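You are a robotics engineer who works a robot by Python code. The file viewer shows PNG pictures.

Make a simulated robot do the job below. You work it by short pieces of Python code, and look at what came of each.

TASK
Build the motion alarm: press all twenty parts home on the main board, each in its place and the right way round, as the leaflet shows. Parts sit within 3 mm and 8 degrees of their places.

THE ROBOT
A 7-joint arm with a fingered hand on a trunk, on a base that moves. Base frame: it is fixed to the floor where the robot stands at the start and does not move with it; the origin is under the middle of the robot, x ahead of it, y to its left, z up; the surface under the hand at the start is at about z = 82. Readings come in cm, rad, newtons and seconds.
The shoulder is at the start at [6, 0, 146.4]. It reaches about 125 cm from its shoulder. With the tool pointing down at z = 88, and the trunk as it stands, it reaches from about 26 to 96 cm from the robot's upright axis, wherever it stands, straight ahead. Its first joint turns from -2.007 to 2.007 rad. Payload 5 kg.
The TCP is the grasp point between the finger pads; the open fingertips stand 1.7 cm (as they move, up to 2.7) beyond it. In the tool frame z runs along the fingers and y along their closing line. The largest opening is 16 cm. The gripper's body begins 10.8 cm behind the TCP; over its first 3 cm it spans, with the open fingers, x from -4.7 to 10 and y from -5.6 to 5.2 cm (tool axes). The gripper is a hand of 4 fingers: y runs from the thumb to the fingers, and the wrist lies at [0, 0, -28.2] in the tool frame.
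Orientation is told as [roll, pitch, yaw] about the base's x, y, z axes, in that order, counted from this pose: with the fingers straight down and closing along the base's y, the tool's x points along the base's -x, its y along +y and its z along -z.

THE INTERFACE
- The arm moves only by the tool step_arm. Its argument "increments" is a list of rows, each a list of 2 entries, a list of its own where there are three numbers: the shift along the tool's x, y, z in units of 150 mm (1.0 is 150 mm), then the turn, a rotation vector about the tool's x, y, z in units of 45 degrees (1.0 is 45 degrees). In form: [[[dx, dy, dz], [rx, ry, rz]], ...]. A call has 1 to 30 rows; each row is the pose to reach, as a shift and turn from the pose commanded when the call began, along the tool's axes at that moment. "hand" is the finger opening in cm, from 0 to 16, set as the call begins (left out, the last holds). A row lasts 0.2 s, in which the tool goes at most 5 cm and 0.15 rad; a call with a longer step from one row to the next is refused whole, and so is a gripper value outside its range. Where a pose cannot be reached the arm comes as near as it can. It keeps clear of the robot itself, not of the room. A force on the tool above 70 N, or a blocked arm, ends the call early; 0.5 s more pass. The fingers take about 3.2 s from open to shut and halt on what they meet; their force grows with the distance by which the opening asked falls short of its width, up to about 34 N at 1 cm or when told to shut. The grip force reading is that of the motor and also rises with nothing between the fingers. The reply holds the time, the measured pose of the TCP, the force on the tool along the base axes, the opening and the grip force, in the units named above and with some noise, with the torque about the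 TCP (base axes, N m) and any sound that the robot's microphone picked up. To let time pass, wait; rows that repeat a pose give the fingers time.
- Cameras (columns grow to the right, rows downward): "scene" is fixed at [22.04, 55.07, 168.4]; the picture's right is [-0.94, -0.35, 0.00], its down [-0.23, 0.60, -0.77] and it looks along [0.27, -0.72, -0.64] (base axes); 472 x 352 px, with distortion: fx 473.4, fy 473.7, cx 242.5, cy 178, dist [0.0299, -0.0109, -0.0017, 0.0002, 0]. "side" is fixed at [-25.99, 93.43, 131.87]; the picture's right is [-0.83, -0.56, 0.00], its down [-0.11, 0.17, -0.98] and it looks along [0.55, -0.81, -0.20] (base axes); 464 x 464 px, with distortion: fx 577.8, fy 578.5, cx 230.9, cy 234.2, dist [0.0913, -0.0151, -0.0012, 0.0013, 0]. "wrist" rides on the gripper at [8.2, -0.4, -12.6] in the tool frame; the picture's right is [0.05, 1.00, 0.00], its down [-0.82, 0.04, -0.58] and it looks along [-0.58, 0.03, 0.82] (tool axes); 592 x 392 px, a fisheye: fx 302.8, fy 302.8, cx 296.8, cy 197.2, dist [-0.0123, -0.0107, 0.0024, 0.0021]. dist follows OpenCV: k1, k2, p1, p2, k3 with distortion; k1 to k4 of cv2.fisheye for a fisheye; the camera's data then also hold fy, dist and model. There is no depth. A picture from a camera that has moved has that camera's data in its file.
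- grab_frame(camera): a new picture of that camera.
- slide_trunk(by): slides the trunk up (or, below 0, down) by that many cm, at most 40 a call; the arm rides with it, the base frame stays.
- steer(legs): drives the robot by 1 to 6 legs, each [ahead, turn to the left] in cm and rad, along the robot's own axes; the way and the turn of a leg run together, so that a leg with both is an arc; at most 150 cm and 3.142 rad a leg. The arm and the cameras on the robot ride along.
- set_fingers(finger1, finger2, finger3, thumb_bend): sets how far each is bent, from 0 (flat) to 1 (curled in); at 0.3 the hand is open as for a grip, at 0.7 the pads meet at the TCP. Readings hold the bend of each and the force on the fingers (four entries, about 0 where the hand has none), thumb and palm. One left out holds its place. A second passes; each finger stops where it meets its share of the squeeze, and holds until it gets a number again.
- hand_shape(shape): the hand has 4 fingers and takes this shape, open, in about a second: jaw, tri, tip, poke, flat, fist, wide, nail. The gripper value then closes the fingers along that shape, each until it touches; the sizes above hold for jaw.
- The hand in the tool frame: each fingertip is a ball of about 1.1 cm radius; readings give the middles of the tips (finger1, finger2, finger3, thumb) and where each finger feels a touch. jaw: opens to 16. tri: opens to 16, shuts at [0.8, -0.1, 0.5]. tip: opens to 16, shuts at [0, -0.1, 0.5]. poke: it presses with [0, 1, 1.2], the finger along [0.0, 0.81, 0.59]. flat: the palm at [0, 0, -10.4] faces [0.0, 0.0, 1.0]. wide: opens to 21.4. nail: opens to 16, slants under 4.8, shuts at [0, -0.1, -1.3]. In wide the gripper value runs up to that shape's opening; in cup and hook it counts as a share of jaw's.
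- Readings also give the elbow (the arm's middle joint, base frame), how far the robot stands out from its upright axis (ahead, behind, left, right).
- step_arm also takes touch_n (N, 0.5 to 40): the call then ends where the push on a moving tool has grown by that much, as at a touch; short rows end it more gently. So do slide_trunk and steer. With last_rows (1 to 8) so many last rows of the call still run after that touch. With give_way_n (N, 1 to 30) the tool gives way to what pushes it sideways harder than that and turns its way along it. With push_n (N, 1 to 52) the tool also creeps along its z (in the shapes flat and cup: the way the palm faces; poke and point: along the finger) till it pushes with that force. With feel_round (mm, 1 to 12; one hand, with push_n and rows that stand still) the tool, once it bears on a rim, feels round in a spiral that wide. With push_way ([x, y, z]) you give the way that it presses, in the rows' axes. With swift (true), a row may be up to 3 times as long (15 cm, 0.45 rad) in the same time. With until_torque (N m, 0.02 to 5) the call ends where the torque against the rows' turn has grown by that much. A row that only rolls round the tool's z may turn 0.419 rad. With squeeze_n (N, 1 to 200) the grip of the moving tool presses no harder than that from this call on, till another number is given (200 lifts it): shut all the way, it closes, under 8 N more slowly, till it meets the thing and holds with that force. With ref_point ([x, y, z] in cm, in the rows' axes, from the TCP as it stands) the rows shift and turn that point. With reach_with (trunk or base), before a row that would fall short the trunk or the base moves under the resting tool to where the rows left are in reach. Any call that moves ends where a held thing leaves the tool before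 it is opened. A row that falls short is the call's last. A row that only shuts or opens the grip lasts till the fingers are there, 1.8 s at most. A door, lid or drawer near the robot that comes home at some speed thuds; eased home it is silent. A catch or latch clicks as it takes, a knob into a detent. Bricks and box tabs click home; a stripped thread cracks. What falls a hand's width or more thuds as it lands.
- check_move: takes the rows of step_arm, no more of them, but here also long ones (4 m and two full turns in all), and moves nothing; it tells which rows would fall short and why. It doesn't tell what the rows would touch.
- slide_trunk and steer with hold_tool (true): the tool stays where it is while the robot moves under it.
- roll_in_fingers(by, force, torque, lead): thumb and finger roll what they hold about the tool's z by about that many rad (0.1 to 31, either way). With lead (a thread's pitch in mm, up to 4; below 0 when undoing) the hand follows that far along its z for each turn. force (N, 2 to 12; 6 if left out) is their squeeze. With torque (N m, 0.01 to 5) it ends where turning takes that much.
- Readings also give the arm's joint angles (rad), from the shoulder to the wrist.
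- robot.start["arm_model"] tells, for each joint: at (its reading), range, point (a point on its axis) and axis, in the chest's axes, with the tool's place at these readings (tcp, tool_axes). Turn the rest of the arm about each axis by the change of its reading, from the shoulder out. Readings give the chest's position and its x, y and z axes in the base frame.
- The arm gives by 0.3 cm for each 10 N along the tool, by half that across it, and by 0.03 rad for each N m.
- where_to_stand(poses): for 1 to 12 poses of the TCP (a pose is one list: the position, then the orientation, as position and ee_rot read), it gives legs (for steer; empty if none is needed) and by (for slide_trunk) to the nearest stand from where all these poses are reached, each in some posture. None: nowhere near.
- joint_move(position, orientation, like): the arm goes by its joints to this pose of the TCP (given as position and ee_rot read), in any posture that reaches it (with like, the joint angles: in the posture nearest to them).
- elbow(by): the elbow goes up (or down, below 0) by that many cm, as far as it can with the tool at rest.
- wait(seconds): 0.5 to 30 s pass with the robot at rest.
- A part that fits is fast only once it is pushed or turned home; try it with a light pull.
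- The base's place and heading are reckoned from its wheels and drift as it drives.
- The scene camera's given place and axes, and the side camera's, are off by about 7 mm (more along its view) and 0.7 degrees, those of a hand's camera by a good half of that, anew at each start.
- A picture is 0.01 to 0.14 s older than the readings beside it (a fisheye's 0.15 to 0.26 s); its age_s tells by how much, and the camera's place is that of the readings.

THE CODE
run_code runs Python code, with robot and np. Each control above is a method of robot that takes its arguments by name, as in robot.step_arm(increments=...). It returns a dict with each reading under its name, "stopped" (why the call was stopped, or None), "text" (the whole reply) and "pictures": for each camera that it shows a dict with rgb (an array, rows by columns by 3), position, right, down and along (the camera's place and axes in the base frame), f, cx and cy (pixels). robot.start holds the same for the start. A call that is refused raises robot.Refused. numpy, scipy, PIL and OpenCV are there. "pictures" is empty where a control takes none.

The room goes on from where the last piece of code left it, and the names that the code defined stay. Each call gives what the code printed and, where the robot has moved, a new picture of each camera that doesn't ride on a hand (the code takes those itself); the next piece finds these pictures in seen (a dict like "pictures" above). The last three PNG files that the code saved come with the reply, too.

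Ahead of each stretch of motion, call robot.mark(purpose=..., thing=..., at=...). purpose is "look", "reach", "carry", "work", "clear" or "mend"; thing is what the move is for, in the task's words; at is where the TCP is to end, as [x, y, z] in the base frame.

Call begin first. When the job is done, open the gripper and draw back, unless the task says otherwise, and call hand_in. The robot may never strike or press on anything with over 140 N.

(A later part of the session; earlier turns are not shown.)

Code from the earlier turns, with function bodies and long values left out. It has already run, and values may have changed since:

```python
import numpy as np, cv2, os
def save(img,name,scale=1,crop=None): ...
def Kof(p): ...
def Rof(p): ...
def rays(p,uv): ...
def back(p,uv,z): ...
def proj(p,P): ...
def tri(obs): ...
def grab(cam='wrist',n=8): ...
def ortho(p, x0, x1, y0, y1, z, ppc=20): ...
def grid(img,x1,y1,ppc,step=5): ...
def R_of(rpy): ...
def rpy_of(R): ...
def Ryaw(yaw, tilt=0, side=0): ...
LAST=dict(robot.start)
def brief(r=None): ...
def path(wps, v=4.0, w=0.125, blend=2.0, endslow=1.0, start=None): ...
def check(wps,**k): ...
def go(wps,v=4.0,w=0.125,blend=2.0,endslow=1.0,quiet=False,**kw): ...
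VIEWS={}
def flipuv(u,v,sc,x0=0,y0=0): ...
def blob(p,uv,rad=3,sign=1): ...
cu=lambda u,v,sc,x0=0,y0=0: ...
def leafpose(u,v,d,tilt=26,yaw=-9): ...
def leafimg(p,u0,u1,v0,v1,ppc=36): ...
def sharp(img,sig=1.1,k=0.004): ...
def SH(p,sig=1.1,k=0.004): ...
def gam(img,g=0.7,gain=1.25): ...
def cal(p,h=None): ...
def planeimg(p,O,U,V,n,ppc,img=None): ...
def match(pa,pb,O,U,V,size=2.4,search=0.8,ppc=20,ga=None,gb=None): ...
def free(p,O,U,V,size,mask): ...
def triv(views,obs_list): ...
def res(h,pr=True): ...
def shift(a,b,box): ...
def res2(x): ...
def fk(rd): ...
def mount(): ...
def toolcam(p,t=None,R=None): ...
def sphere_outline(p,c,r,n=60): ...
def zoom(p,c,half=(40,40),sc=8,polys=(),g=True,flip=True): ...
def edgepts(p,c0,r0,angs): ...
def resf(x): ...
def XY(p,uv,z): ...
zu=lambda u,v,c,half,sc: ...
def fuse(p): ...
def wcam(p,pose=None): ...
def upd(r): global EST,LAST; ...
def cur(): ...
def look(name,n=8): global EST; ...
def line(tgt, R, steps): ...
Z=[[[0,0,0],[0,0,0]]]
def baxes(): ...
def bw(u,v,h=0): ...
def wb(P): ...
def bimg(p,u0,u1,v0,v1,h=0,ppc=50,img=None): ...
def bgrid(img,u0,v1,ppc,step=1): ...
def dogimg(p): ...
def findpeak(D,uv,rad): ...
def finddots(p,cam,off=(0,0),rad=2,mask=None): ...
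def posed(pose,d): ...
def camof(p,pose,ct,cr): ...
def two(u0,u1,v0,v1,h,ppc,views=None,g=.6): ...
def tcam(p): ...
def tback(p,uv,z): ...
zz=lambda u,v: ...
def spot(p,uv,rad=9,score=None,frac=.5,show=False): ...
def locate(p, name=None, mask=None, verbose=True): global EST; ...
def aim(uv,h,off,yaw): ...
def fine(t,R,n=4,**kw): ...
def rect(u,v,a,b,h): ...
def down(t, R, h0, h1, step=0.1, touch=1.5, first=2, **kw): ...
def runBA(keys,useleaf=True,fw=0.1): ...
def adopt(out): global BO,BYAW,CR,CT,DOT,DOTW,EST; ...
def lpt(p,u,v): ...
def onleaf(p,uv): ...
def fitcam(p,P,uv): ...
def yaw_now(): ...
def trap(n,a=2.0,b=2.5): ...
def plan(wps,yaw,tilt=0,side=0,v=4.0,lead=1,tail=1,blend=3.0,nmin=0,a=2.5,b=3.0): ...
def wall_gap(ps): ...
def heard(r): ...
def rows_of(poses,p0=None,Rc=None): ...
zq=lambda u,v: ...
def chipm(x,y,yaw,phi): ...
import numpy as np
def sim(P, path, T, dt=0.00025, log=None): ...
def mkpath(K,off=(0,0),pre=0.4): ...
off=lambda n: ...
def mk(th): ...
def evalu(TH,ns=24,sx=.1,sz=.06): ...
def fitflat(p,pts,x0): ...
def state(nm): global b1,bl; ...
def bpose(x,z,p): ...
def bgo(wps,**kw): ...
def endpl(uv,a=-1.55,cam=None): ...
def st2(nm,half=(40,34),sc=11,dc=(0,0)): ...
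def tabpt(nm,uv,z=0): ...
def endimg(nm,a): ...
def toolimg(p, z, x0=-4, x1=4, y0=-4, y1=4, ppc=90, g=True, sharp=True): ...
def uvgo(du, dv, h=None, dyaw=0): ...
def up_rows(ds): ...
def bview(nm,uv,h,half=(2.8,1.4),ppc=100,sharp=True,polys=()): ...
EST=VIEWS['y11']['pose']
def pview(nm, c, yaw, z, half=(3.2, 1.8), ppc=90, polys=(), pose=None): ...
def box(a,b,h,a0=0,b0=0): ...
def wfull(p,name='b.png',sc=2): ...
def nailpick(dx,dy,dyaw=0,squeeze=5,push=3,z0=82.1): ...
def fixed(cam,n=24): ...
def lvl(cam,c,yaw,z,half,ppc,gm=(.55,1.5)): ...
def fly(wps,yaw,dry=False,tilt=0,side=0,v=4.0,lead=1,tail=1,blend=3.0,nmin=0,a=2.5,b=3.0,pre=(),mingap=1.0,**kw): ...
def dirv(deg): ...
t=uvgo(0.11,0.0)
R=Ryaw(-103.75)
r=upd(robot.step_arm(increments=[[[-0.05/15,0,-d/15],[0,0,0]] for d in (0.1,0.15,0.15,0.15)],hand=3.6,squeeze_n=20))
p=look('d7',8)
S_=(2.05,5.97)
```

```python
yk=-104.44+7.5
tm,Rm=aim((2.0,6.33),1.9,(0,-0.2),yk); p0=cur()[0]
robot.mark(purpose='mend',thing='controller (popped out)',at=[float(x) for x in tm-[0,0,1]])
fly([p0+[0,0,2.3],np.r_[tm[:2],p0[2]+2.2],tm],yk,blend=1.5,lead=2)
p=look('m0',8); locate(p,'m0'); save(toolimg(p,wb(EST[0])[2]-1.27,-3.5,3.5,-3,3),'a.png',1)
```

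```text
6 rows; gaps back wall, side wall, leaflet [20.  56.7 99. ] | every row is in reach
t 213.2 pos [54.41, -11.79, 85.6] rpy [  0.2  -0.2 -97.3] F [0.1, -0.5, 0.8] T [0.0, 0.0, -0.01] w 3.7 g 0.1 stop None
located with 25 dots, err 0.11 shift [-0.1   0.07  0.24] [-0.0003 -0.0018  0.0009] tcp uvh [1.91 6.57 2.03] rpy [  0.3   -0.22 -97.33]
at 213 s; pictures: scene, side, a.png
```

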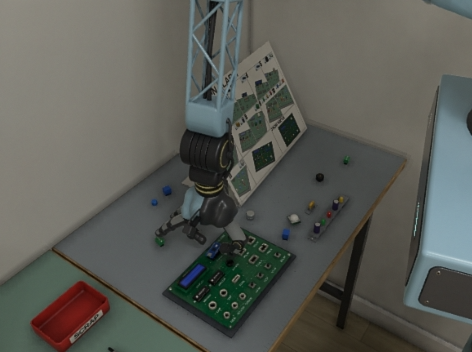

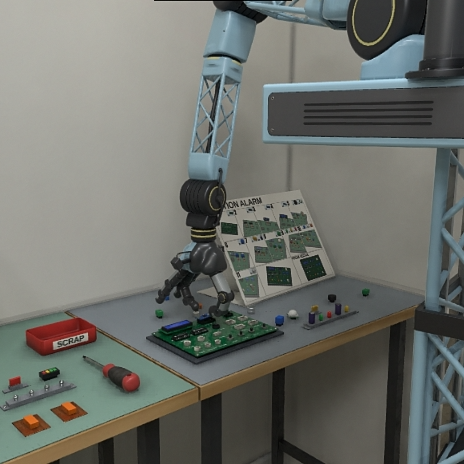

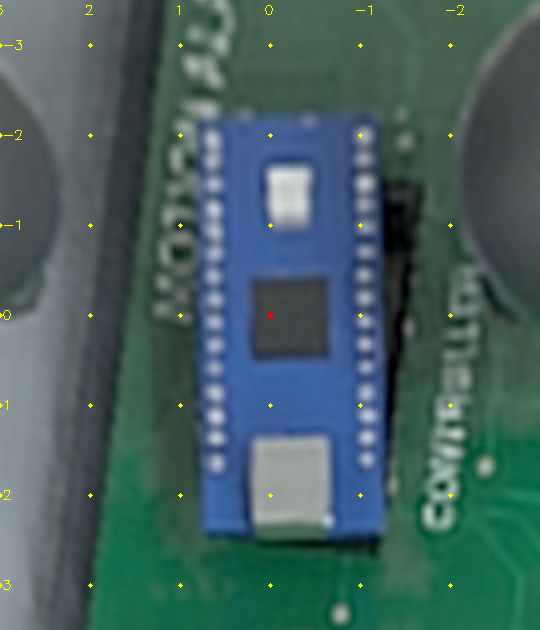

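```python
t=EST[0]+EST[1]@np.array([0.06,-0.02,1.18]); R=Ryaw(yaw_now()+0.6)
fine(t,R,n=3,hand=2.5)
p=look('m1',8); locate(p,'m1'); a=toolimg(p,wb(EST[0])[2]-1.27,-3.5,3.5,-3,3)
save(a,'a.png',1); print(LAST['fingertips'],LAST['finger forces'])
```

```text
t 214.3 pos [54.33, -11.72, 84.63] rpy [ -0.2   0.2 -96.8] F [0.9, 0.3, 0.2] T [-0.02, 0.02, -0.03] w 2.54 g 0.0 stop None
located with 23 dots, err 0.07 shift [-0.14  0.13 -0.05] [ 0.0023 -0.0014  0.0006] tcp uvh [1.84 6.45 0.72] rpy [ -0.1    0.35 -96.79]
[[3.0, 12.29, -1.29], [0.03, 1.99, -1.32], [-3.01, 12.34, -1.31], [-0.02, -2.57, -1.41]] [0.0, 0.0, 0.1, 0.1, 0.1, 0.1]
at 214 s; pictures: scene, side, a.png
```

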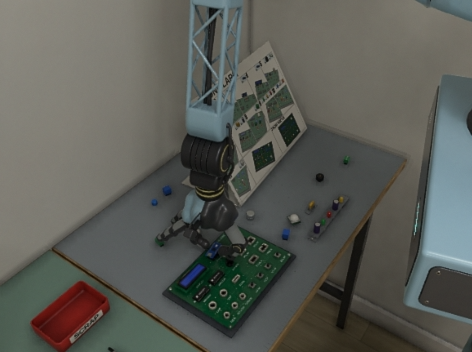

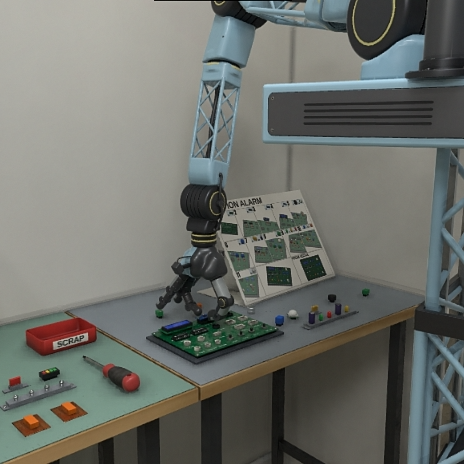

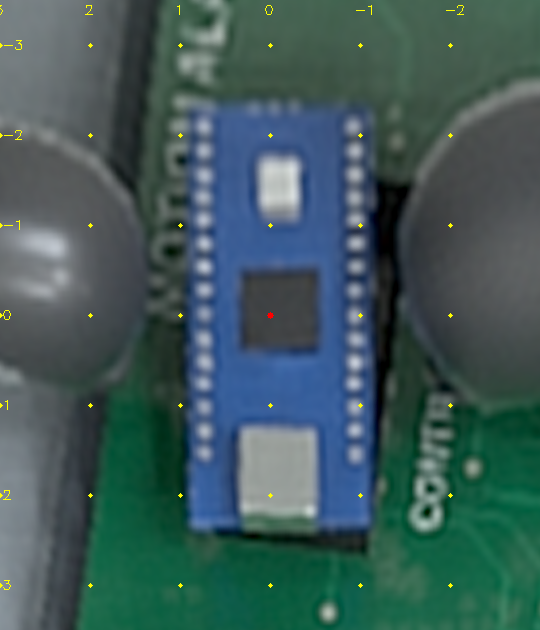

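```python
row=[[[0,0.08/15,-0.08/15],[0,0,0]]]
r=upd(robot.step_arm(increments=row*7,hand=0,squeeze_n=5)); brief(); print(r['fingertips'],r['finger forces'],r.get('touch'))
p=look('m2',8); locate(p,'m2'); save(np.hstack([toolimg(VIEWS['k8'],-0.39,-3.5,3.5,-3,3),toolimg(p,-0.39,-3.5,3.5,-3,3)]),'a.png',1)
```

```text
t 216.2 pos [54.4, -11.79, 84.55] rpy [ -0.2   0.2 -96.8] F [1.0, -1.0, 2.5] T [-0.02, 0.0, -0.01] w 0.97 g 5.1 stop None
[[2.95, 10.47, -0.02], [-0.03, 1.29, -1.3], [-2.93, 10.41, -0.05], [0.0, -2.02, -1.36]] [0.0, 4.1, 0.1, 0.0, 3.9, 0.0] [None, [-0.02, 0.71, -0.49], None, [-0.26, -1.4, -0.29]]
located with 21 dots, err 0.08 shift [-0.15  0.09  0.06] [ 0.0014 -0.0007  0.0015] tcp uvh [1.86 6.48 0.85] rpy [-8.000e-02  3.000e-01 -9.678e+01]
at 216 s; pictures: scene, side, a.png
```

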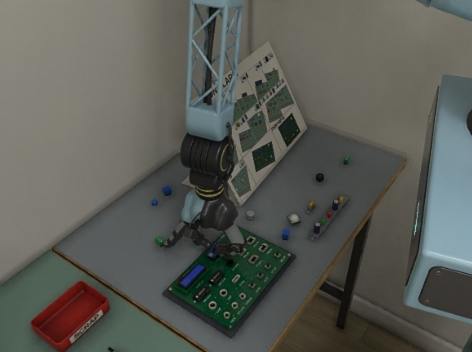

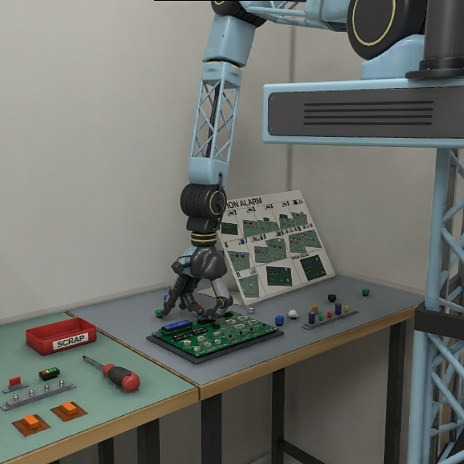

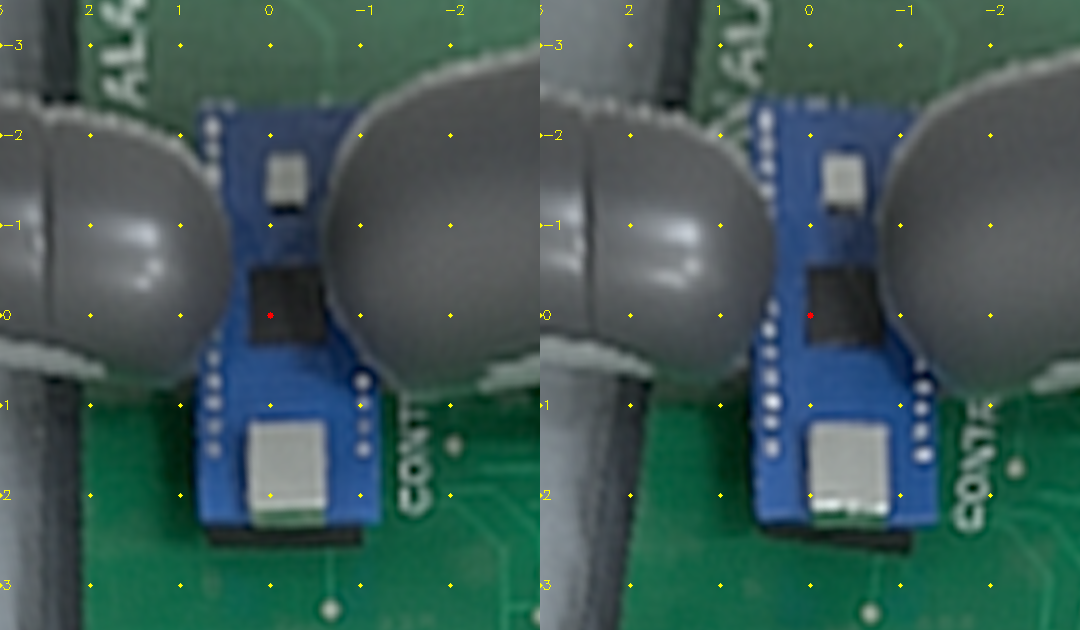

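```python
tm,Rm=aim((2.04,5.97),1.2,(0.0,-0.33),-105.4); p0,Rc=cur()
ps=[(p0+[0,0,.2],Rc),(p0+[0,0,.4],Rc),((p0+tm)/2+[0,0,.25],Ryaw(-101)),(tm+[0,0,.04],Ryaw(-104.8)),(tm,Rm)]
r=upd(robot.step_arm(increments=rows_of(ps))); brief(); heard(r); print(r['fingertips'],r['finger forces'],r.get('touch'))
p=look('m3',8); locate(p,'m3'); save(np.hstack([toolimg(VIEWS['k10'],-0.39,-3.5,3.5,-3,3),toolimg(p,-0.39,-3.5,3.5,-3,3)]),'a.png',1)
```

```text
t 217.7 pos [54.21, -11.72, 84.84] rpy [-1.00e-01 -3.00e-01 -1.05e+02] F [0.0, 0.3, 0.9] T [0.0, 0.01, -0.02] w 0.37 g 5.3 stop None
[[3.02, 10.77, -0.14], [0.02, 0.94, -1.22], [-3.04, 9.93, 0.21], [-0.03, -1.76, -1.39]] [0.0, 4.2, 0.0, 0.0, 5.5, 0.0] [None, [0.03, 0.32, -0.41], None, [-0.08, -1.02, -0.29]]
located with 21 dots, err 0.09 shift [-0.19  0.05  0.01] [ 0.0016 -0.0021 -0.0003] tcp uvh [2.01 6.33 1.12] rpy [ 1.0000e-01 -1.4000e-01 -1.0504e+02]
at 218 s; pictures: scene, side, a.png
```

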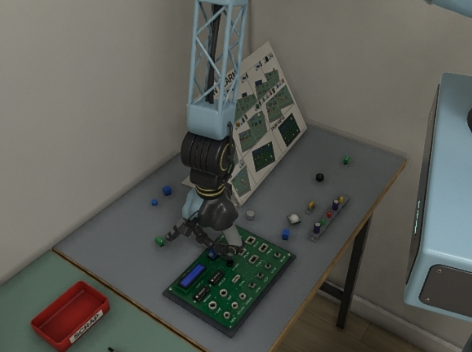

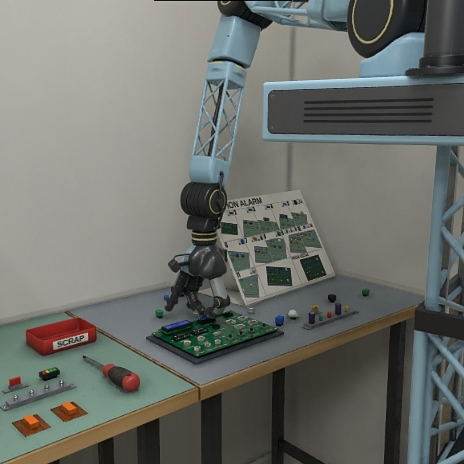

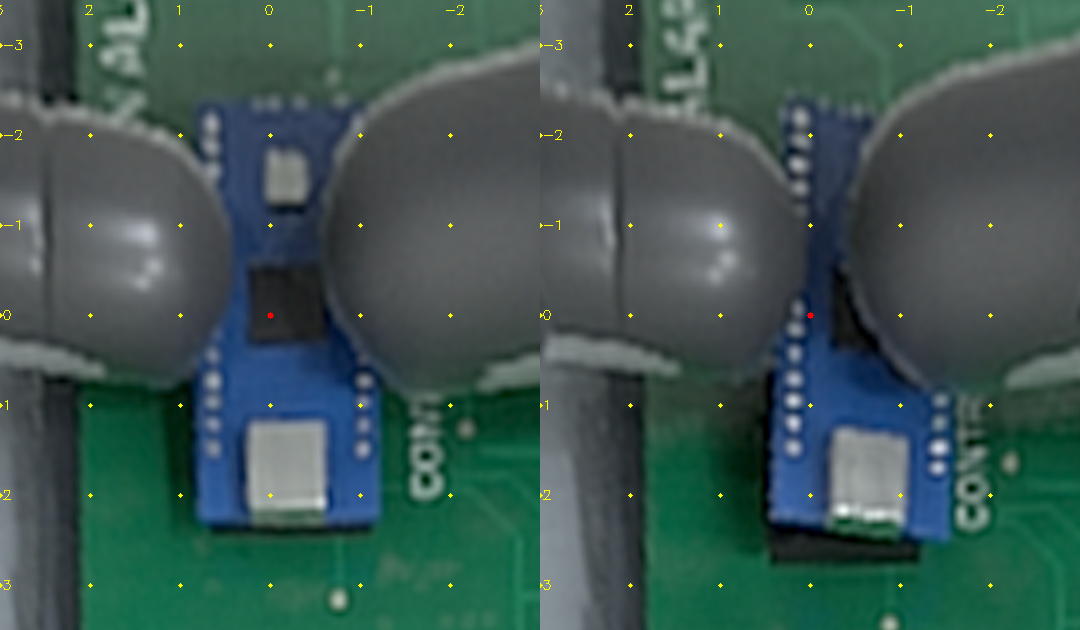

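```python
t=uvgo(0.0,0.13); R=Ryaw(-103.5)
r=down(t,R,t[2]+0.02,t[2]-0.6,step=0.08,touch=2.5,first=2); heard(r)
p=look('m4',8); locate(p,'m4'); save(np.hstack([toolimg(VIEWS['m3'],-0.39,-3.5,3.5,-3,3),toolimg(p,-0.39,-3.5,3.5,-3,3)]),'a.png',1); print(LAST['fingertips'])
```

```text
t 219.4 pos [54.29, -11.86, 84.68] rpy [-1.000e-01 -2.000e-01 -1.038e+02] F [-0.6, 0.2, 1.3] T [0.0, 0.0, 0.04] w 0.35 g 5.2 stop stopped in row 6: the force on the tool changed by as much as was asked; the commanded pose now lies on the row's line, as far along as the tool got
[0.0, 4.8, 0.1, 0.0, 6.5, 0.0] [None, [-0.01, 0.33, -0.39], None, [-0.11, -1.06, -0.27]] ["joints allow a turn about the tool's z of: [4.887, -4.887]", 'trunk travel left (down, up): [-82.4, 16.6]', "stopped in row 6: the force on the tool changed by as much as was asked; the commanded pose now lies on the row's line, as far along as the tool got"]
located with 21 dots, err 0.07 shift [-0.15  0.09  0.05] [ 0.0019 -0.0009  0.001 ] tcp uvh [1.99 6.46 1.02] rpy [ 2.0000e-02 -6.0000e-02 -1.0369e+02]
[[3.02, 10.77, -0.14], [0.02, 0.94, -1.22], [-3.04, 9.93, 0.21], [-0.03, -1.76, -1.39]]
at 219 s; pictures: scene, side, a.png
```

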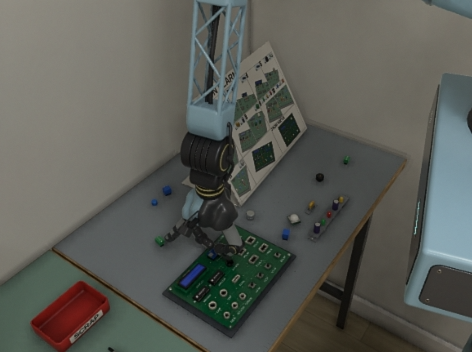

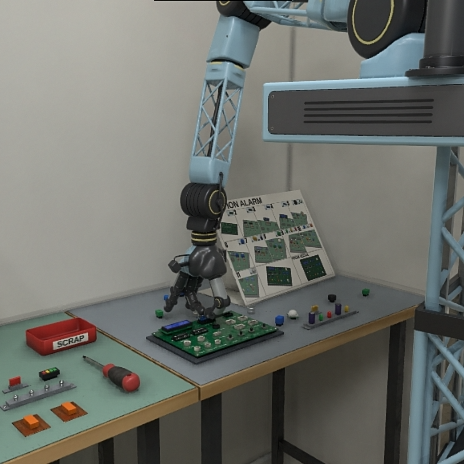

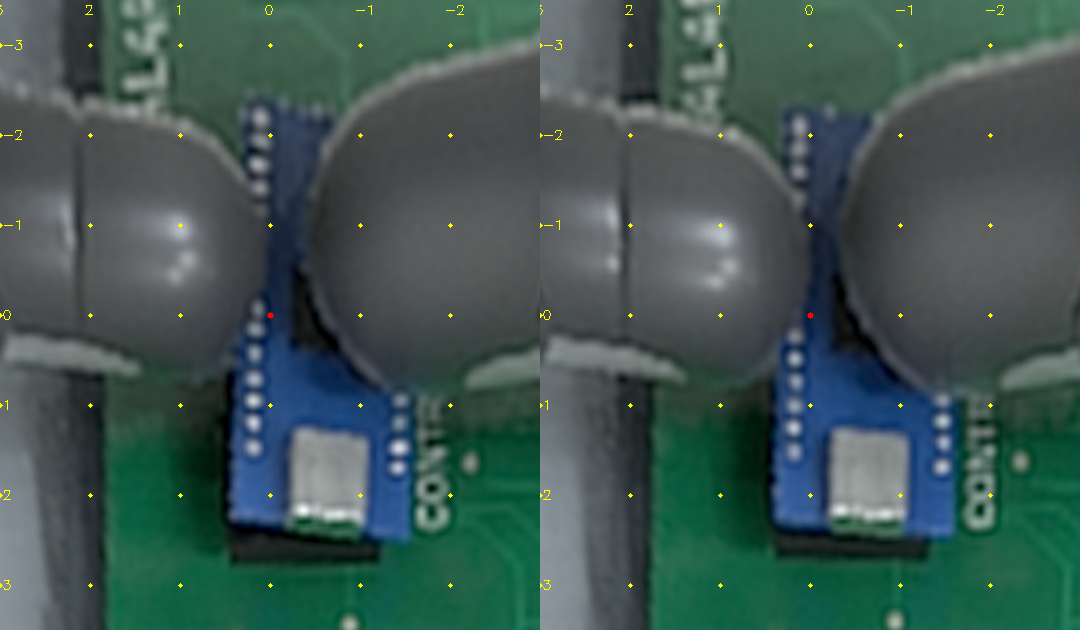

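```python
r=upd(robot.step_arm(increments=[[[-d/15,0,0],[0,0,0]] for d in (0.04,0.07,0.07,0.07,0.07,0.07)],push_n=5)); brief(); heard(r); print(r['finger forces'],r.get('touch'))
p=look('m5',8); locate(p,'m5'); save(np.hstack([toolimg(VIEWS['m4'],-0.39,-3.5,3.5,-3,3),toolimg(p,-0.39,-3.5,3.5,-3,3)]),'a.png',1); print(LAST['fingertips'])
```

```text
t 220.8 pos [54.39, -11.92, 84.61] rpy [-1.000e-01 -2.000e-01 -1.038e+02] F [1.2, -0.5, 5.3] T [0.01, 0.06, 0.01] w 0.42 g 5.0 stop None
[0.0, 6.2, 0.1, 0.0, 8.4, 0.0] [None, [-0.09, 0.43, -0.26], None, [-0.08, -1.15, -0.51]]
located with 21 dots, err 0.08 shift [-0.13  0.06  0.04] [ 0.002  -0.0022  0.0012] tcp uvh [2.03 6.48 0.86] rpy [ 4.0000e-02 -5.0000e-02 -1.0368e+02]
[[3.02, 10.77, -0.14], [0.02, 1.13, -1.17], [-3.04, 9.93, 0.21], [-0.01, -1.6, -1.4]]
at 221 s; pictures: scene, side, a.png
```

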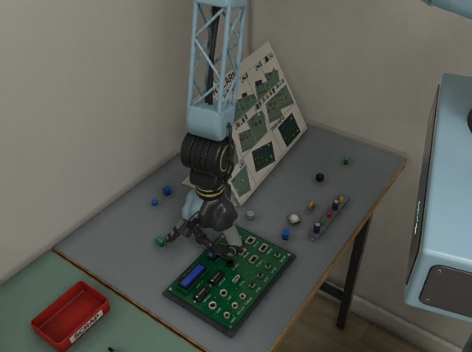

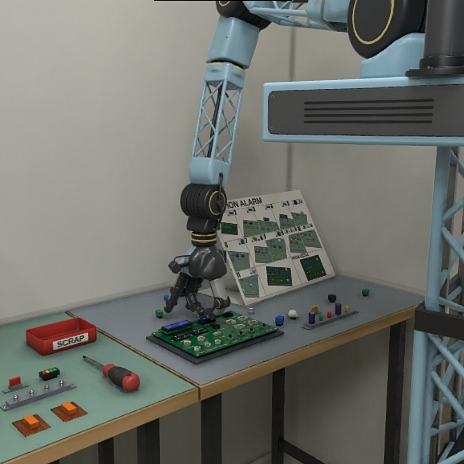

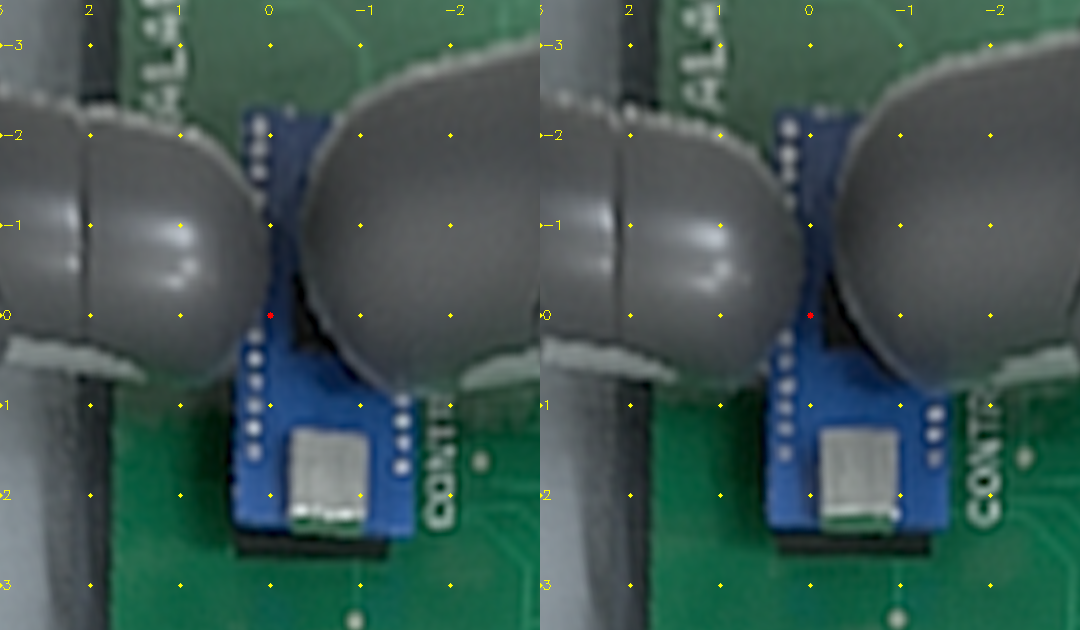

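```python
r=upd(robot.step_arm(increments=Z*2,push_n=9,feel_round=2)); brief(); heard(r); print(r['finger forces'],r.get('touch')); print(r['text'].split('\n')[-3:])
p=look('m6',8); locate(p,'m6'); save(np.hstack([toolimg(VIEWS['m5'],-0.39,-3.5,3.5,-3,3),toolimg(p,-0.39,-3.5,3.5,-3,3)]),'a.png',1); print(LAST['fingertips'])
```

```text
t 226.2 pos [54.29, -11.98, 84.1] rpy [  -2.1    1.5 -104.7] F [1.7, -0.9, 1.8] T [-0.14, 0.07, 0.05] w 0.43 g 5.1 stop stopped in row 2: it sank and bears again, or is held from two sides; the commanded pose is now the measured one
>>> heard: snap
[0.1, 12.0, 0.1, 0.0, 13.3, 0.0] [None, [0.29, 0.44, -0.31], None, [0.13, -1.0, -0.39]]
['chest axes: [[1.0, -0.0001, -0.0003], [0.0001, 1.0, -0.0003], [0.0003, 0.0003, 1.0]]', 'heard: snap', 'stopped in row 2: it sank and bears again, or is held from two sides; the commanded pose is now the measured one']
located with 22 dots, err 0.11 shift [-0.12  0.16  0.02] [ 0.0012 -0.0002  0.0007] tcp uvh [2.03 6.52 0.41] rpy [  -1.98    1.65 -104.7 ]
[[3.02, 10.77, -0.14], [0.02, 1.13, -1.17], [-3.04, 9.93, 0.21], [-0.03, -1.51, -1.57]]
at 226 s; pictures: scene, side, a.png
```

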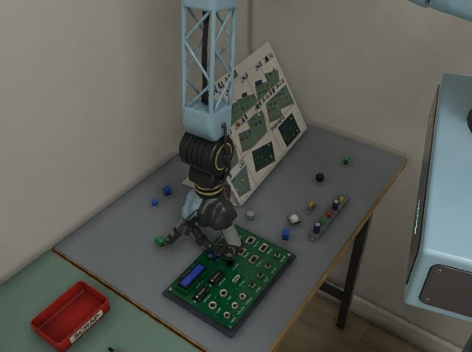

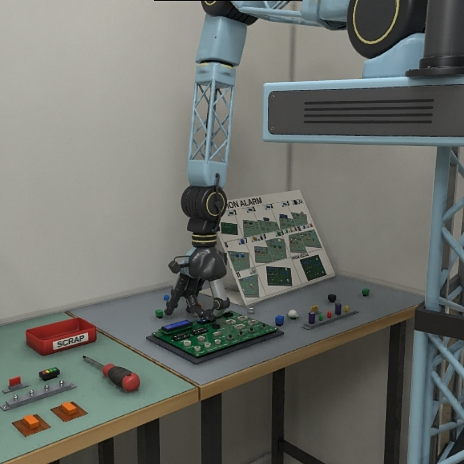

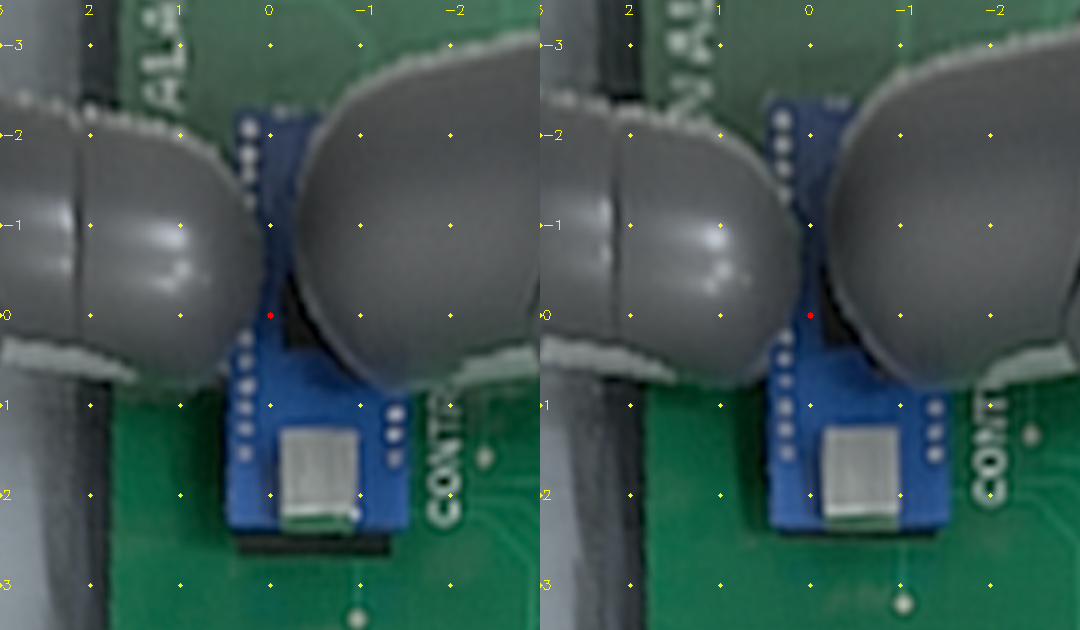

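```python
def release(hand,n=4,up=0.05,sq=20):
    r=upd(robot.step_arm(increments=up_rows([up]*n),hand=hand,squeeze_n=sq)); brief(); heard(r); print(r['fingertips'],r['finger forces'],r.get('touch')); return r
robot.mark(purpose='clear',thing='controller',at=[float(x) for x in cur()[0]+[0,0,2]])
r=release(2.8,4,0.03)
assert r['gripper_width']>2.4 and max(r['finger forces'])<1
tm,Rm=aim((-6.68,5.7),1.95,(0,-0.2),-104.44); p0=cur()[0]
r=upd(robot.step_arm(increments=rows_of([(p0+[0,0,.5],Rm),(p0+[0,0,1.5],Rm)]))); heard(r)
robot.mark(purpose='reach',thing='display',at=[float(x) for x in tm])
p0=cur()[0]
fly([np.r_[p0[:2]*.8+tm[:2]*.2,tm[2]+.7],np.r_[p0[:2]*.2+tm[:2]*.8,tm[2]+.7],tm],-104.44,blend=1.5,a=1.5,hand=0.9)
robot.mark(purpose='work',thing='display',at=[float(x) for x in tm-[0,0,.6]])
r=upd(robot.step_arm(increments=up_rows(-np.arange(1,9)*0.14),touch_n=7)); brief(); heard(r); print(r['finger forces'],r.get('touch'))
p=look('d8',8); locate(p,'d8'); wfull(p)
```

```text
t 227.8 pos [54.39, -11.88, 84.02] rpy [  -1.9    1.9 -104.6] F [-0.1, -1.3, -0.4] T [-0.01, 0.01, -0.02] w 2.98 g 0.1 stop None
[[2.99, 12.45, -1.49], [-0.04, 2.51, -1.25], [-2.96, 12.5, -1.53], [0.07, -2.64, -1.3]] [0.0, 0.0, 0.1, 0.0, 0.1, 0.1] None
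5 rows; gaps back wall, side wall, leaflet [20.2 58.2 99. ] | every row is in reach
t 230.1 pos [55.69, -3.41, 85.66] rpy [ 0.000e+00 -1.000e-01 -1.046e+02] F [-0.6, 0.3, 0.0] T [0.01, -0.02, -0.03] w 0.89 g 0.0 stop None
t 232.3 pos [55.73, -3.34, 84.99] rpy [ 1.000e-01 -1.000e-01 -1.046e+02] F [-0.7, -0.6, 2.7] T [-0.01, -0.02, 0.0] w 0.88 g 0.0 stop stopped in row 8: the force on the tool changed by as much as was asked; the commanded pose now lies on the row's line, as far along as the tool got
>>> heard: snap
[0.0, 1.1, 0.1, 0.0, 1.9, 0.1] [None, [0.04, 0.8, -0.18], None, [0.08, -0.91, -0.18]]
located with 17 dots, err 0.14 shift [-0.13 -0.   -0.01] [0.0012 0.0001 0.0008] tcp uvh [-6.55  5.76  1.28] rpy [ 9.0000e-02  7.0000e-02 -1.0461e+02]
at 232 s; pictures: scene, side, b.png
```

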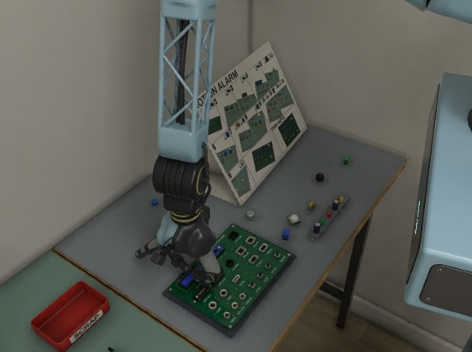

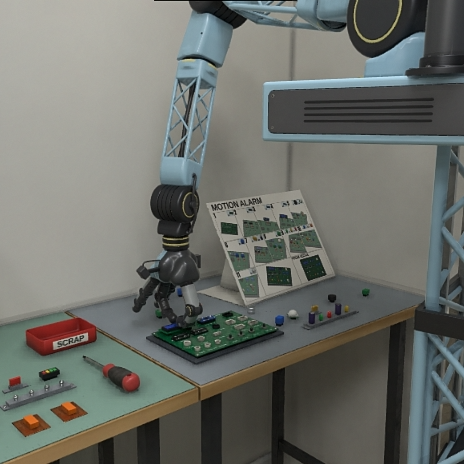

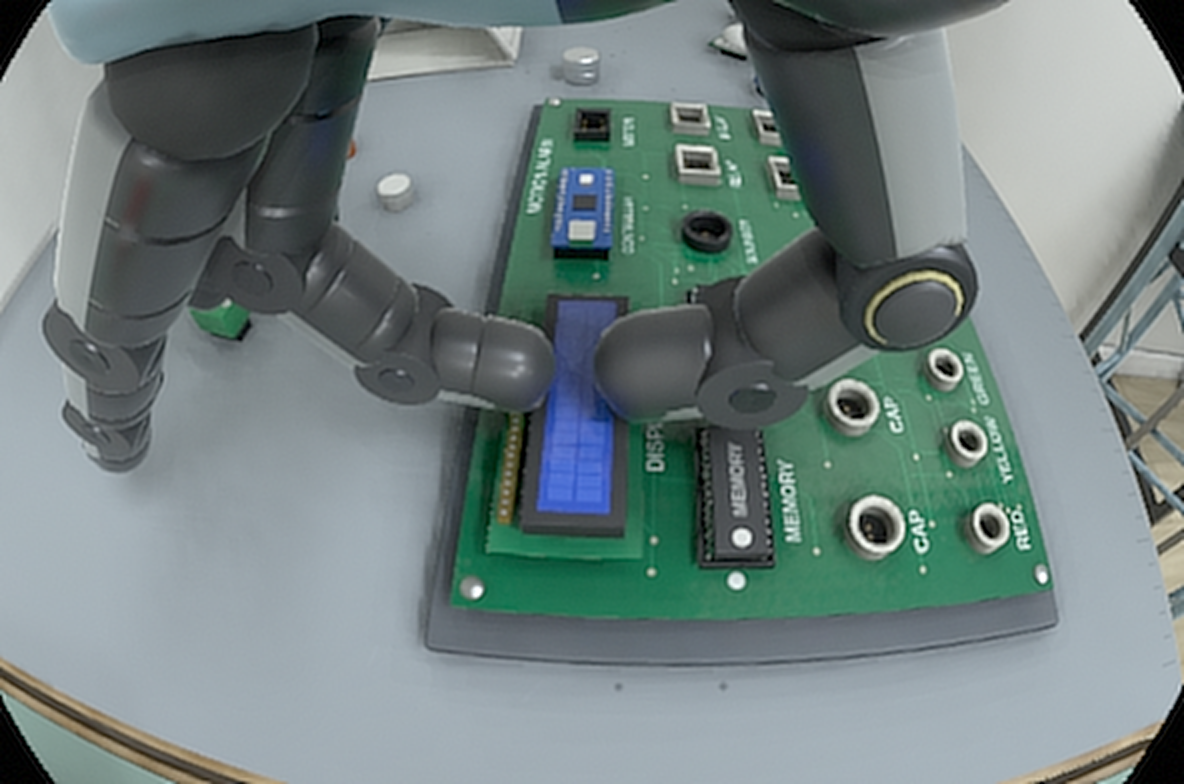

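```python
def sideimg(p,x,y0=-9,y1=9,z0=-8,z1=3,ppc=55):
    ys=y1-(np.arange(int((y1-y0)*ppc))+.5)/ppc; zs=z0+(np.arange(int((z1-z0)*ppc))+.5)/ppc; Zz,Y=np.meshgrid(zs,ys,indexing='ij')
    uv=proj(tcam(p),np.c_[np.full(Y.size,x),Y.ravel(),Zz.ravel()]).reshape(Y.shape+(2,)).astype(np.float32)
    im=np.ascontiguousarray(gam(cv2.remap(p['rgb'].astype(np.float32),uv[...,0],uv[...,1],cv2.INTER_CUBIC).clip(0,255),.6,1.3).clip(0,255).astype(np.uint8))
    for z in range(z0,z1):
        cv2.putText(im,str(z),(2,int((z-z0)*ppc)+4),0,.45,(255,255,0),1)
        for y in range(y0,y1): cv2.circle(im,(int((y1-y)*ppc),int((z-z0)*ppc)),1 if y or z else 3,(255,255,0),-1)
    for y in range(y0,y1): cv2.putText(im,str(y),(int((y1-y)*ppc)-5,14),0,.45,(255,255,0),1)
    for q in p['read']['fingertips'][1::2]: cv2.circle(im,(int((y1-q[1])*ppc),int((q[2]-z0)*ppc)),4,(255,0,0),-1)
    return im
for k in('c1_down','c1_grip','c1_again','k1'): print(k,VIEWS[k]['read']['shape'],VIEWS[k]['read']['gripper_width'],VIEWS[k]['read']['fingertips'])
save(np.vstack([sideimg(VIEWS['c1_down'],1.05),sideimg(VIEWS['k1'],1.05)]),'a.png',1)
wfull(VIEWS['c1_down'],'b.png',1.6)
```

```text
c1_down tip 2.9 [[2.94, 12.46, -1.46], [0.02, 2.41, 0.61], [-2.99, 12.55, -1.51], [0.03, -2.69, 0.41]]
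c1_grip tip 0.22 [[2.95, 10.22, 0.25], [-0.03, 0.71, 0.39], [-3.02, 10.03, 0.21], [0.01, -1.12, 0.33]]
c1_again nail 15.99 [[2.97, 12.47, -1.43], [0.12, 8.9, 0.65], [-3.05, 12.53, -1.57], [0.02, -8.8, 0.55]]
k1 nail 2.89 [[3.02, 12.45, -1.56], [0.05, 2.48, -1.24], [-2.96, 12.41, -1.53], [-0.09, -2.81, -1.43]]
at 232 s; pictures: a.png, b.png
```

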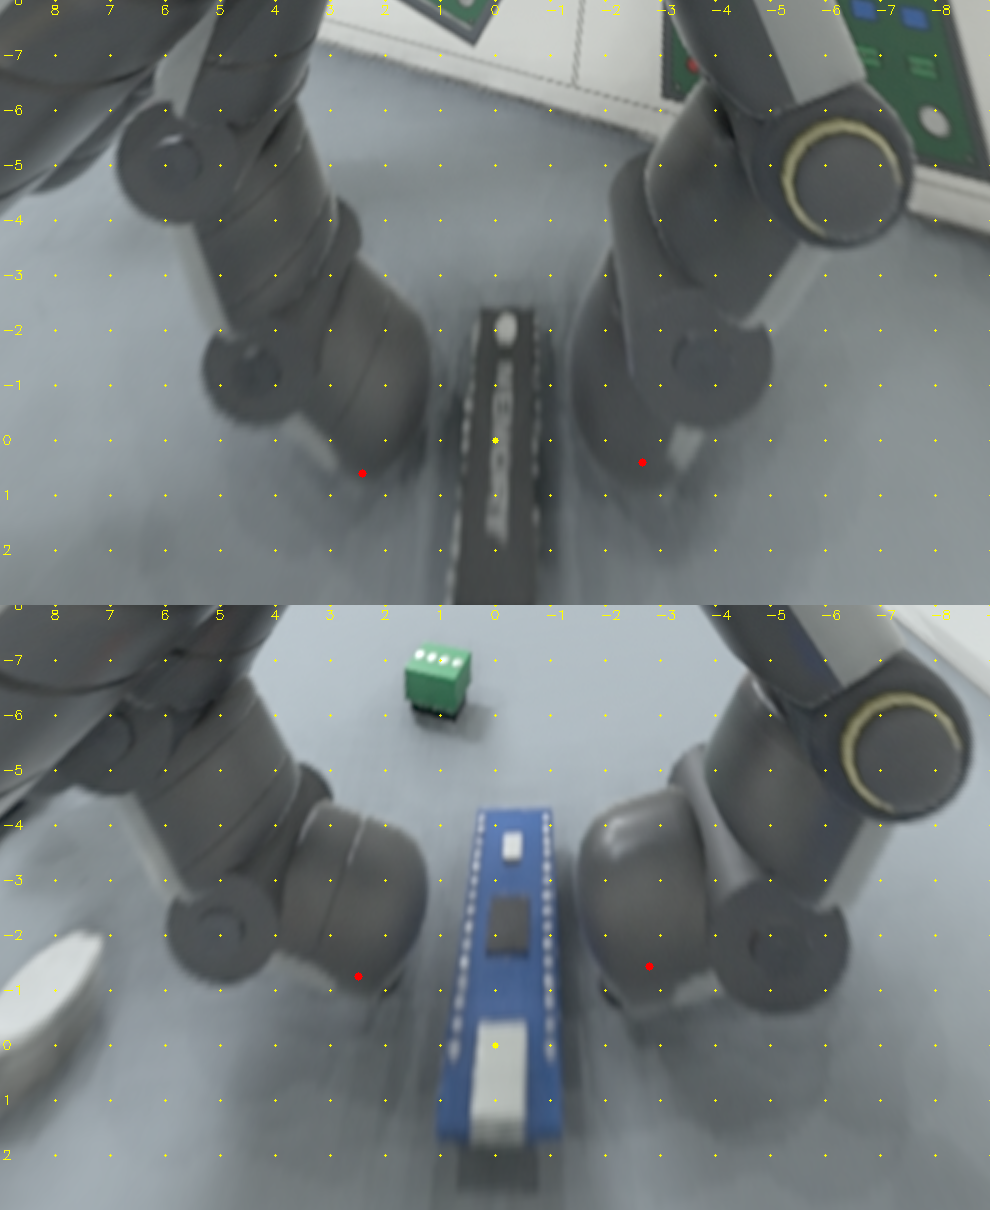

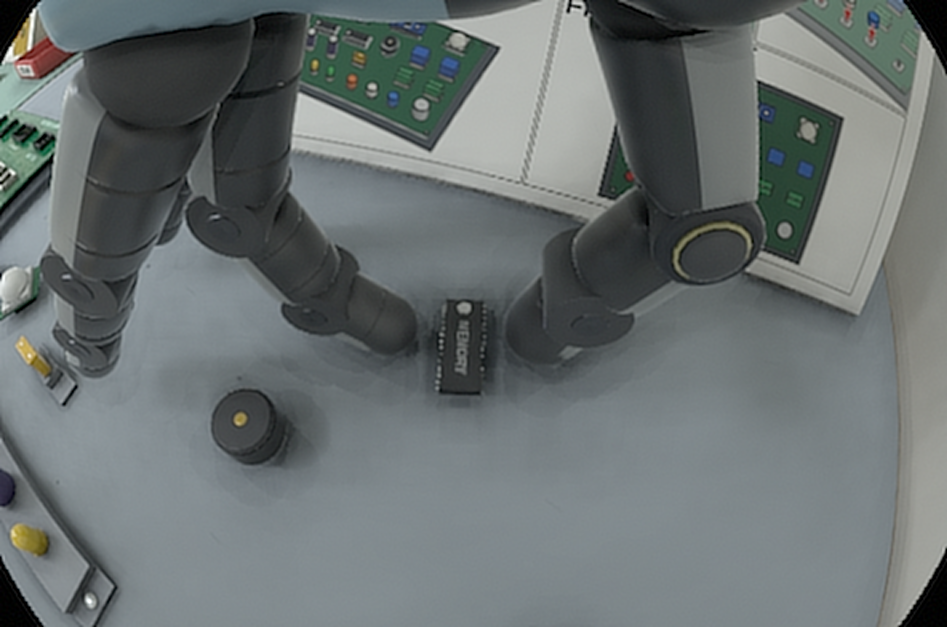

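```python
def wire(a,b,h0,h1):
    return [box(a,b,h0),box(a,b,h1)]+[[(x*a/2,y*b/2,h0),(x*a/2,y*b/2,h1)] for x in(-1,1) for y in(-1,1)]
def circ(r,h,a0=0,b0=0): return [(a0+r*np.cos(t),b0+r*np.sin(t),h) for t in np.linspace(0,2*np.pi,33)]
def zview(nm,c,yaw=0,polys=(),half=26,sc=7,hc=1.0):
    p=VIEWS[nm]; cam=wcam(p); a=dirv(yaw); b=dirv(yaw+90); c3=np.r_[c[:2],81.92]
    uv=proj(cam,[c3+[0,0,hc]])[0]; pl=[]
    for P in polys:
        P=np.array(P,float); pl.append(proj(cam,c3+np.outer(P[:,0],a)+np.outer(P[:,1],b)+np.outer(P[:,2],[0,0,1])))
    im=zoom(SH(p,1,.02),uv,(half,half),sc,pl); d=cam['position']-c3
    cv2.putText(im,'%s %.0f %.0f %.0f'%(nm,d@a,d@b,d[2]),(4,14),0,.45,(255,255,255),1); return im
T_=wire(2.15,1.25,0.5,1.85); Rl=wire(1.9,1.5,0.5,2.1)
row1=np.hstack([zview(n,(68.3,-11.3),-25,T_) for n in('x3','x4','k0')])
row2=np.hstack([zview(n,(75.0,-28.3),-40,Rl) for n in('y0','k0','c2_a')])
row3=np.hstack([zview(n,(37.9,-48.0),0,[circ(1.05,0.5),circ(1.05,1.9)],half=26) for n in('c1_jaw','c1_down','d0')])
save(np.vstack([row1,row2,row3]),'a.png',1)
```

```text
at 232 s; pictures: a.png
```

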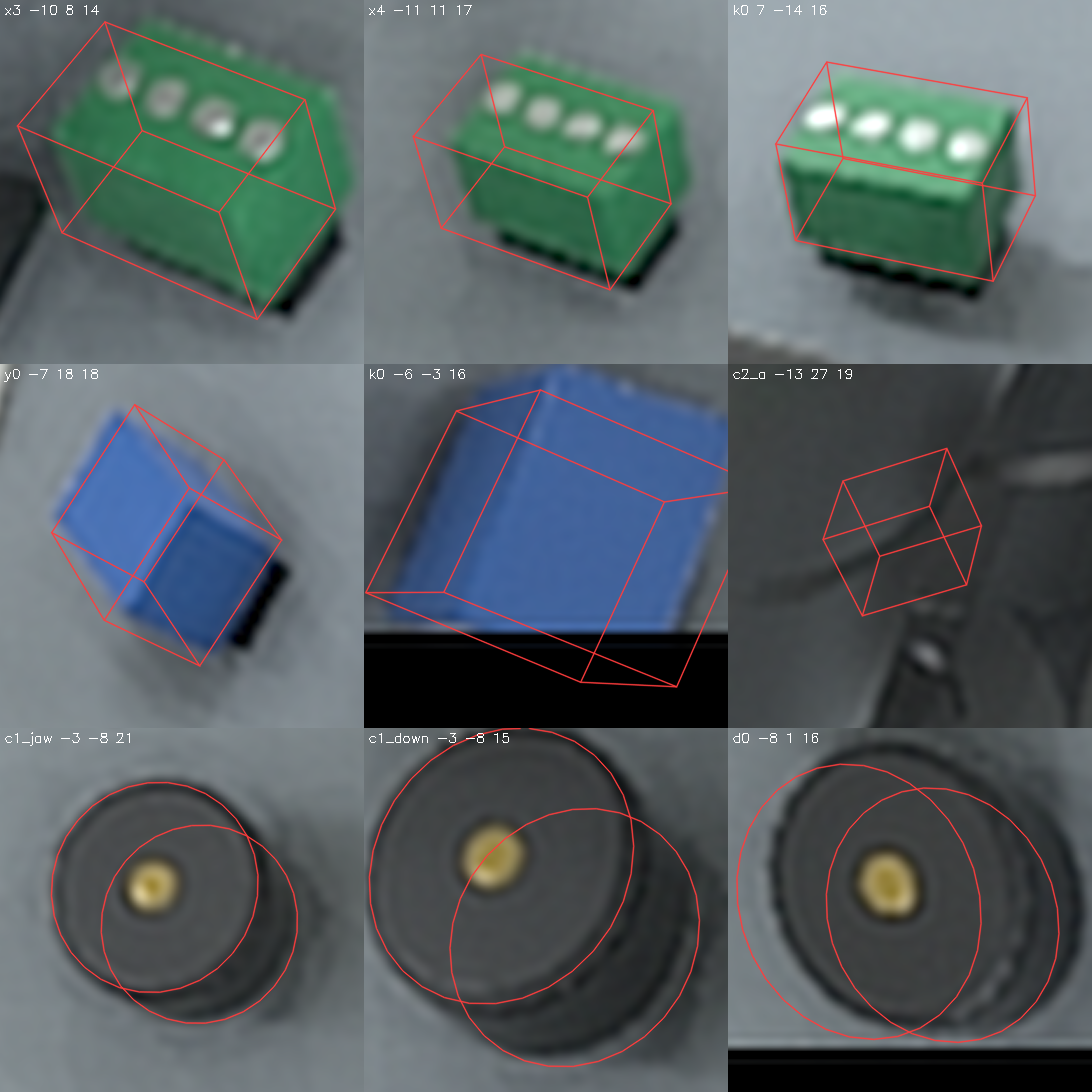

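```python
bz=np.array([37.9,-48.05]); yk=-104.44; R=Ryaw(yk); tpre=np.r_[bz,86.4]-R@np.array([0,-0.1,0]); p0=cur()[0]
robot.mark(purpose='reach',thing='buzzer',at=[float(tpre[0]),float(tpre[1]),83.95])
fly([p0+[0,0,2.5],p0+[-2.2,-3.5,5.0]],yk,blend=2,a=1.5,b=1.5)
upd(robot.hand_shape(shape='tip'))
fly([np.array([41.,-27.,90.2]),np.r_[tpre[:2]+[0.2,1],89.2],tpre],yk,blend=2.5,nmin=16,hand=3.3,squeeze_n=20)
p=look('b0',8); print(LAST['fingertips'])
save(toolimg(p,EST[0][2]-83.8,-3,3,-3.5,3.5),'a.png',1); wfull(p)
```

```text
4 rows; gaps back wall, side wall, leaflet [21.  61.8 99. ] | every row is in reach
t 233.7 pos [53.68, -6.84, 90.12] rpy [ 2.000e-01  1.000e-01 -1.042e+02] F [0.8, -0.3, -0.1] T [0.03, -0.02, 0.0] w 0.86 g 0.2 stop None
16 rows; gaps back wall, side wall, leaflet [22.2 18.1  2.3] | every row is in reach
t 238.4 pos [37.85, -47.97, 86.31] rpy [  -0.3    0.  -104.6] F [0.3, -0.6, 0.6] T [0.0, 0.01, 0.01] w 3.34 g 0.0 stop None
[[3.04, 12.19, -1.17], [0.0, 2.74, 0.62], [-2.99, 12.4, -1.44], [-0.02, -2.85, 0.3]]
at 238 s; pictures: scene, side, a.png, b.png
```

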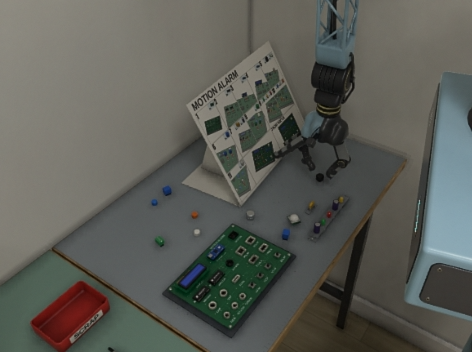

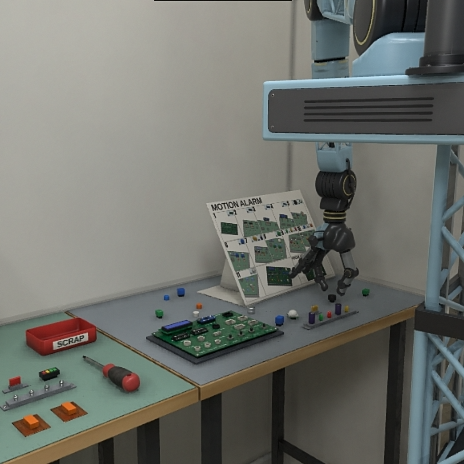

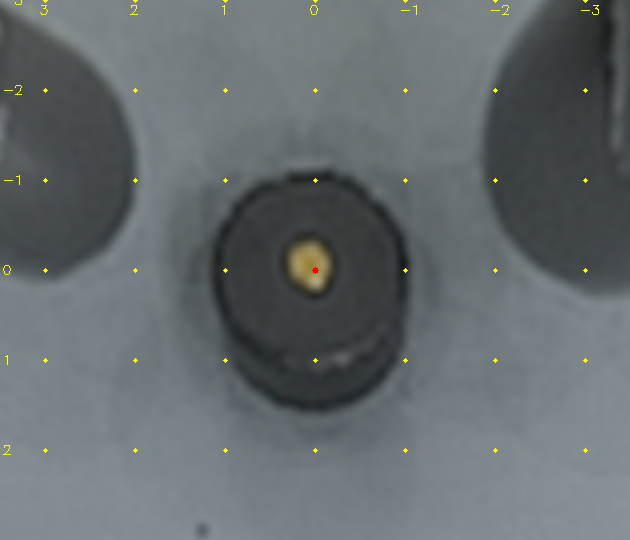

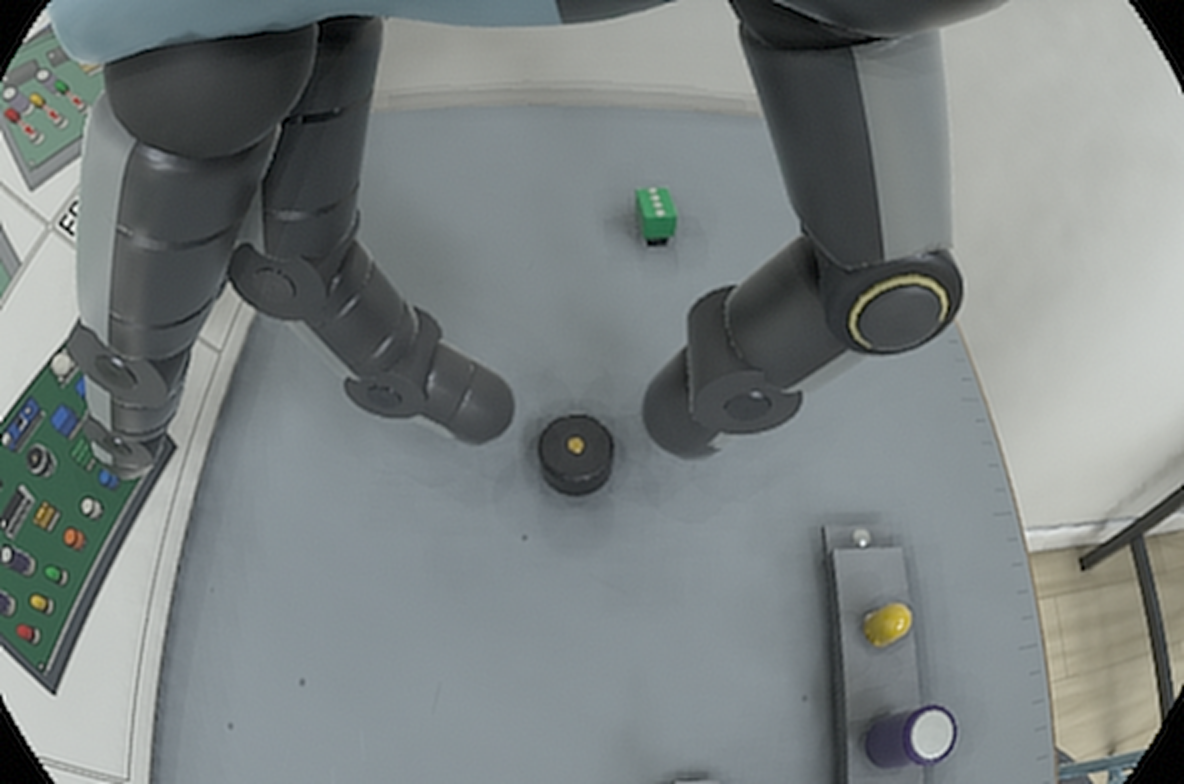

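```python
t=EST[0]+EST[1]@np.array([-0.02,0.05,0]); t[2]=84.0
fine(t,Ryaw(-104.44),n=3)
p=look('b1',8); print(LAST['finger forces'],LAST.get('touch'))
save(toolimg(p,EST[0][2]-83.8,-3,3,-3.5,3.5),'a.png',1)
```

```text
t 239.4 pos [37.88, -48.05, 84.2] rpy [  -0.4    0.  -104.6] F [0.5, 0.2, -0.5] T [0.02, 0.01, 0.0] w 3.34 g 0.0 stop None
[0.1, 0.0, 0.1, 0.0, 0.0, 0.0] None
at 239 s; pictures: scene, side, a.png
```

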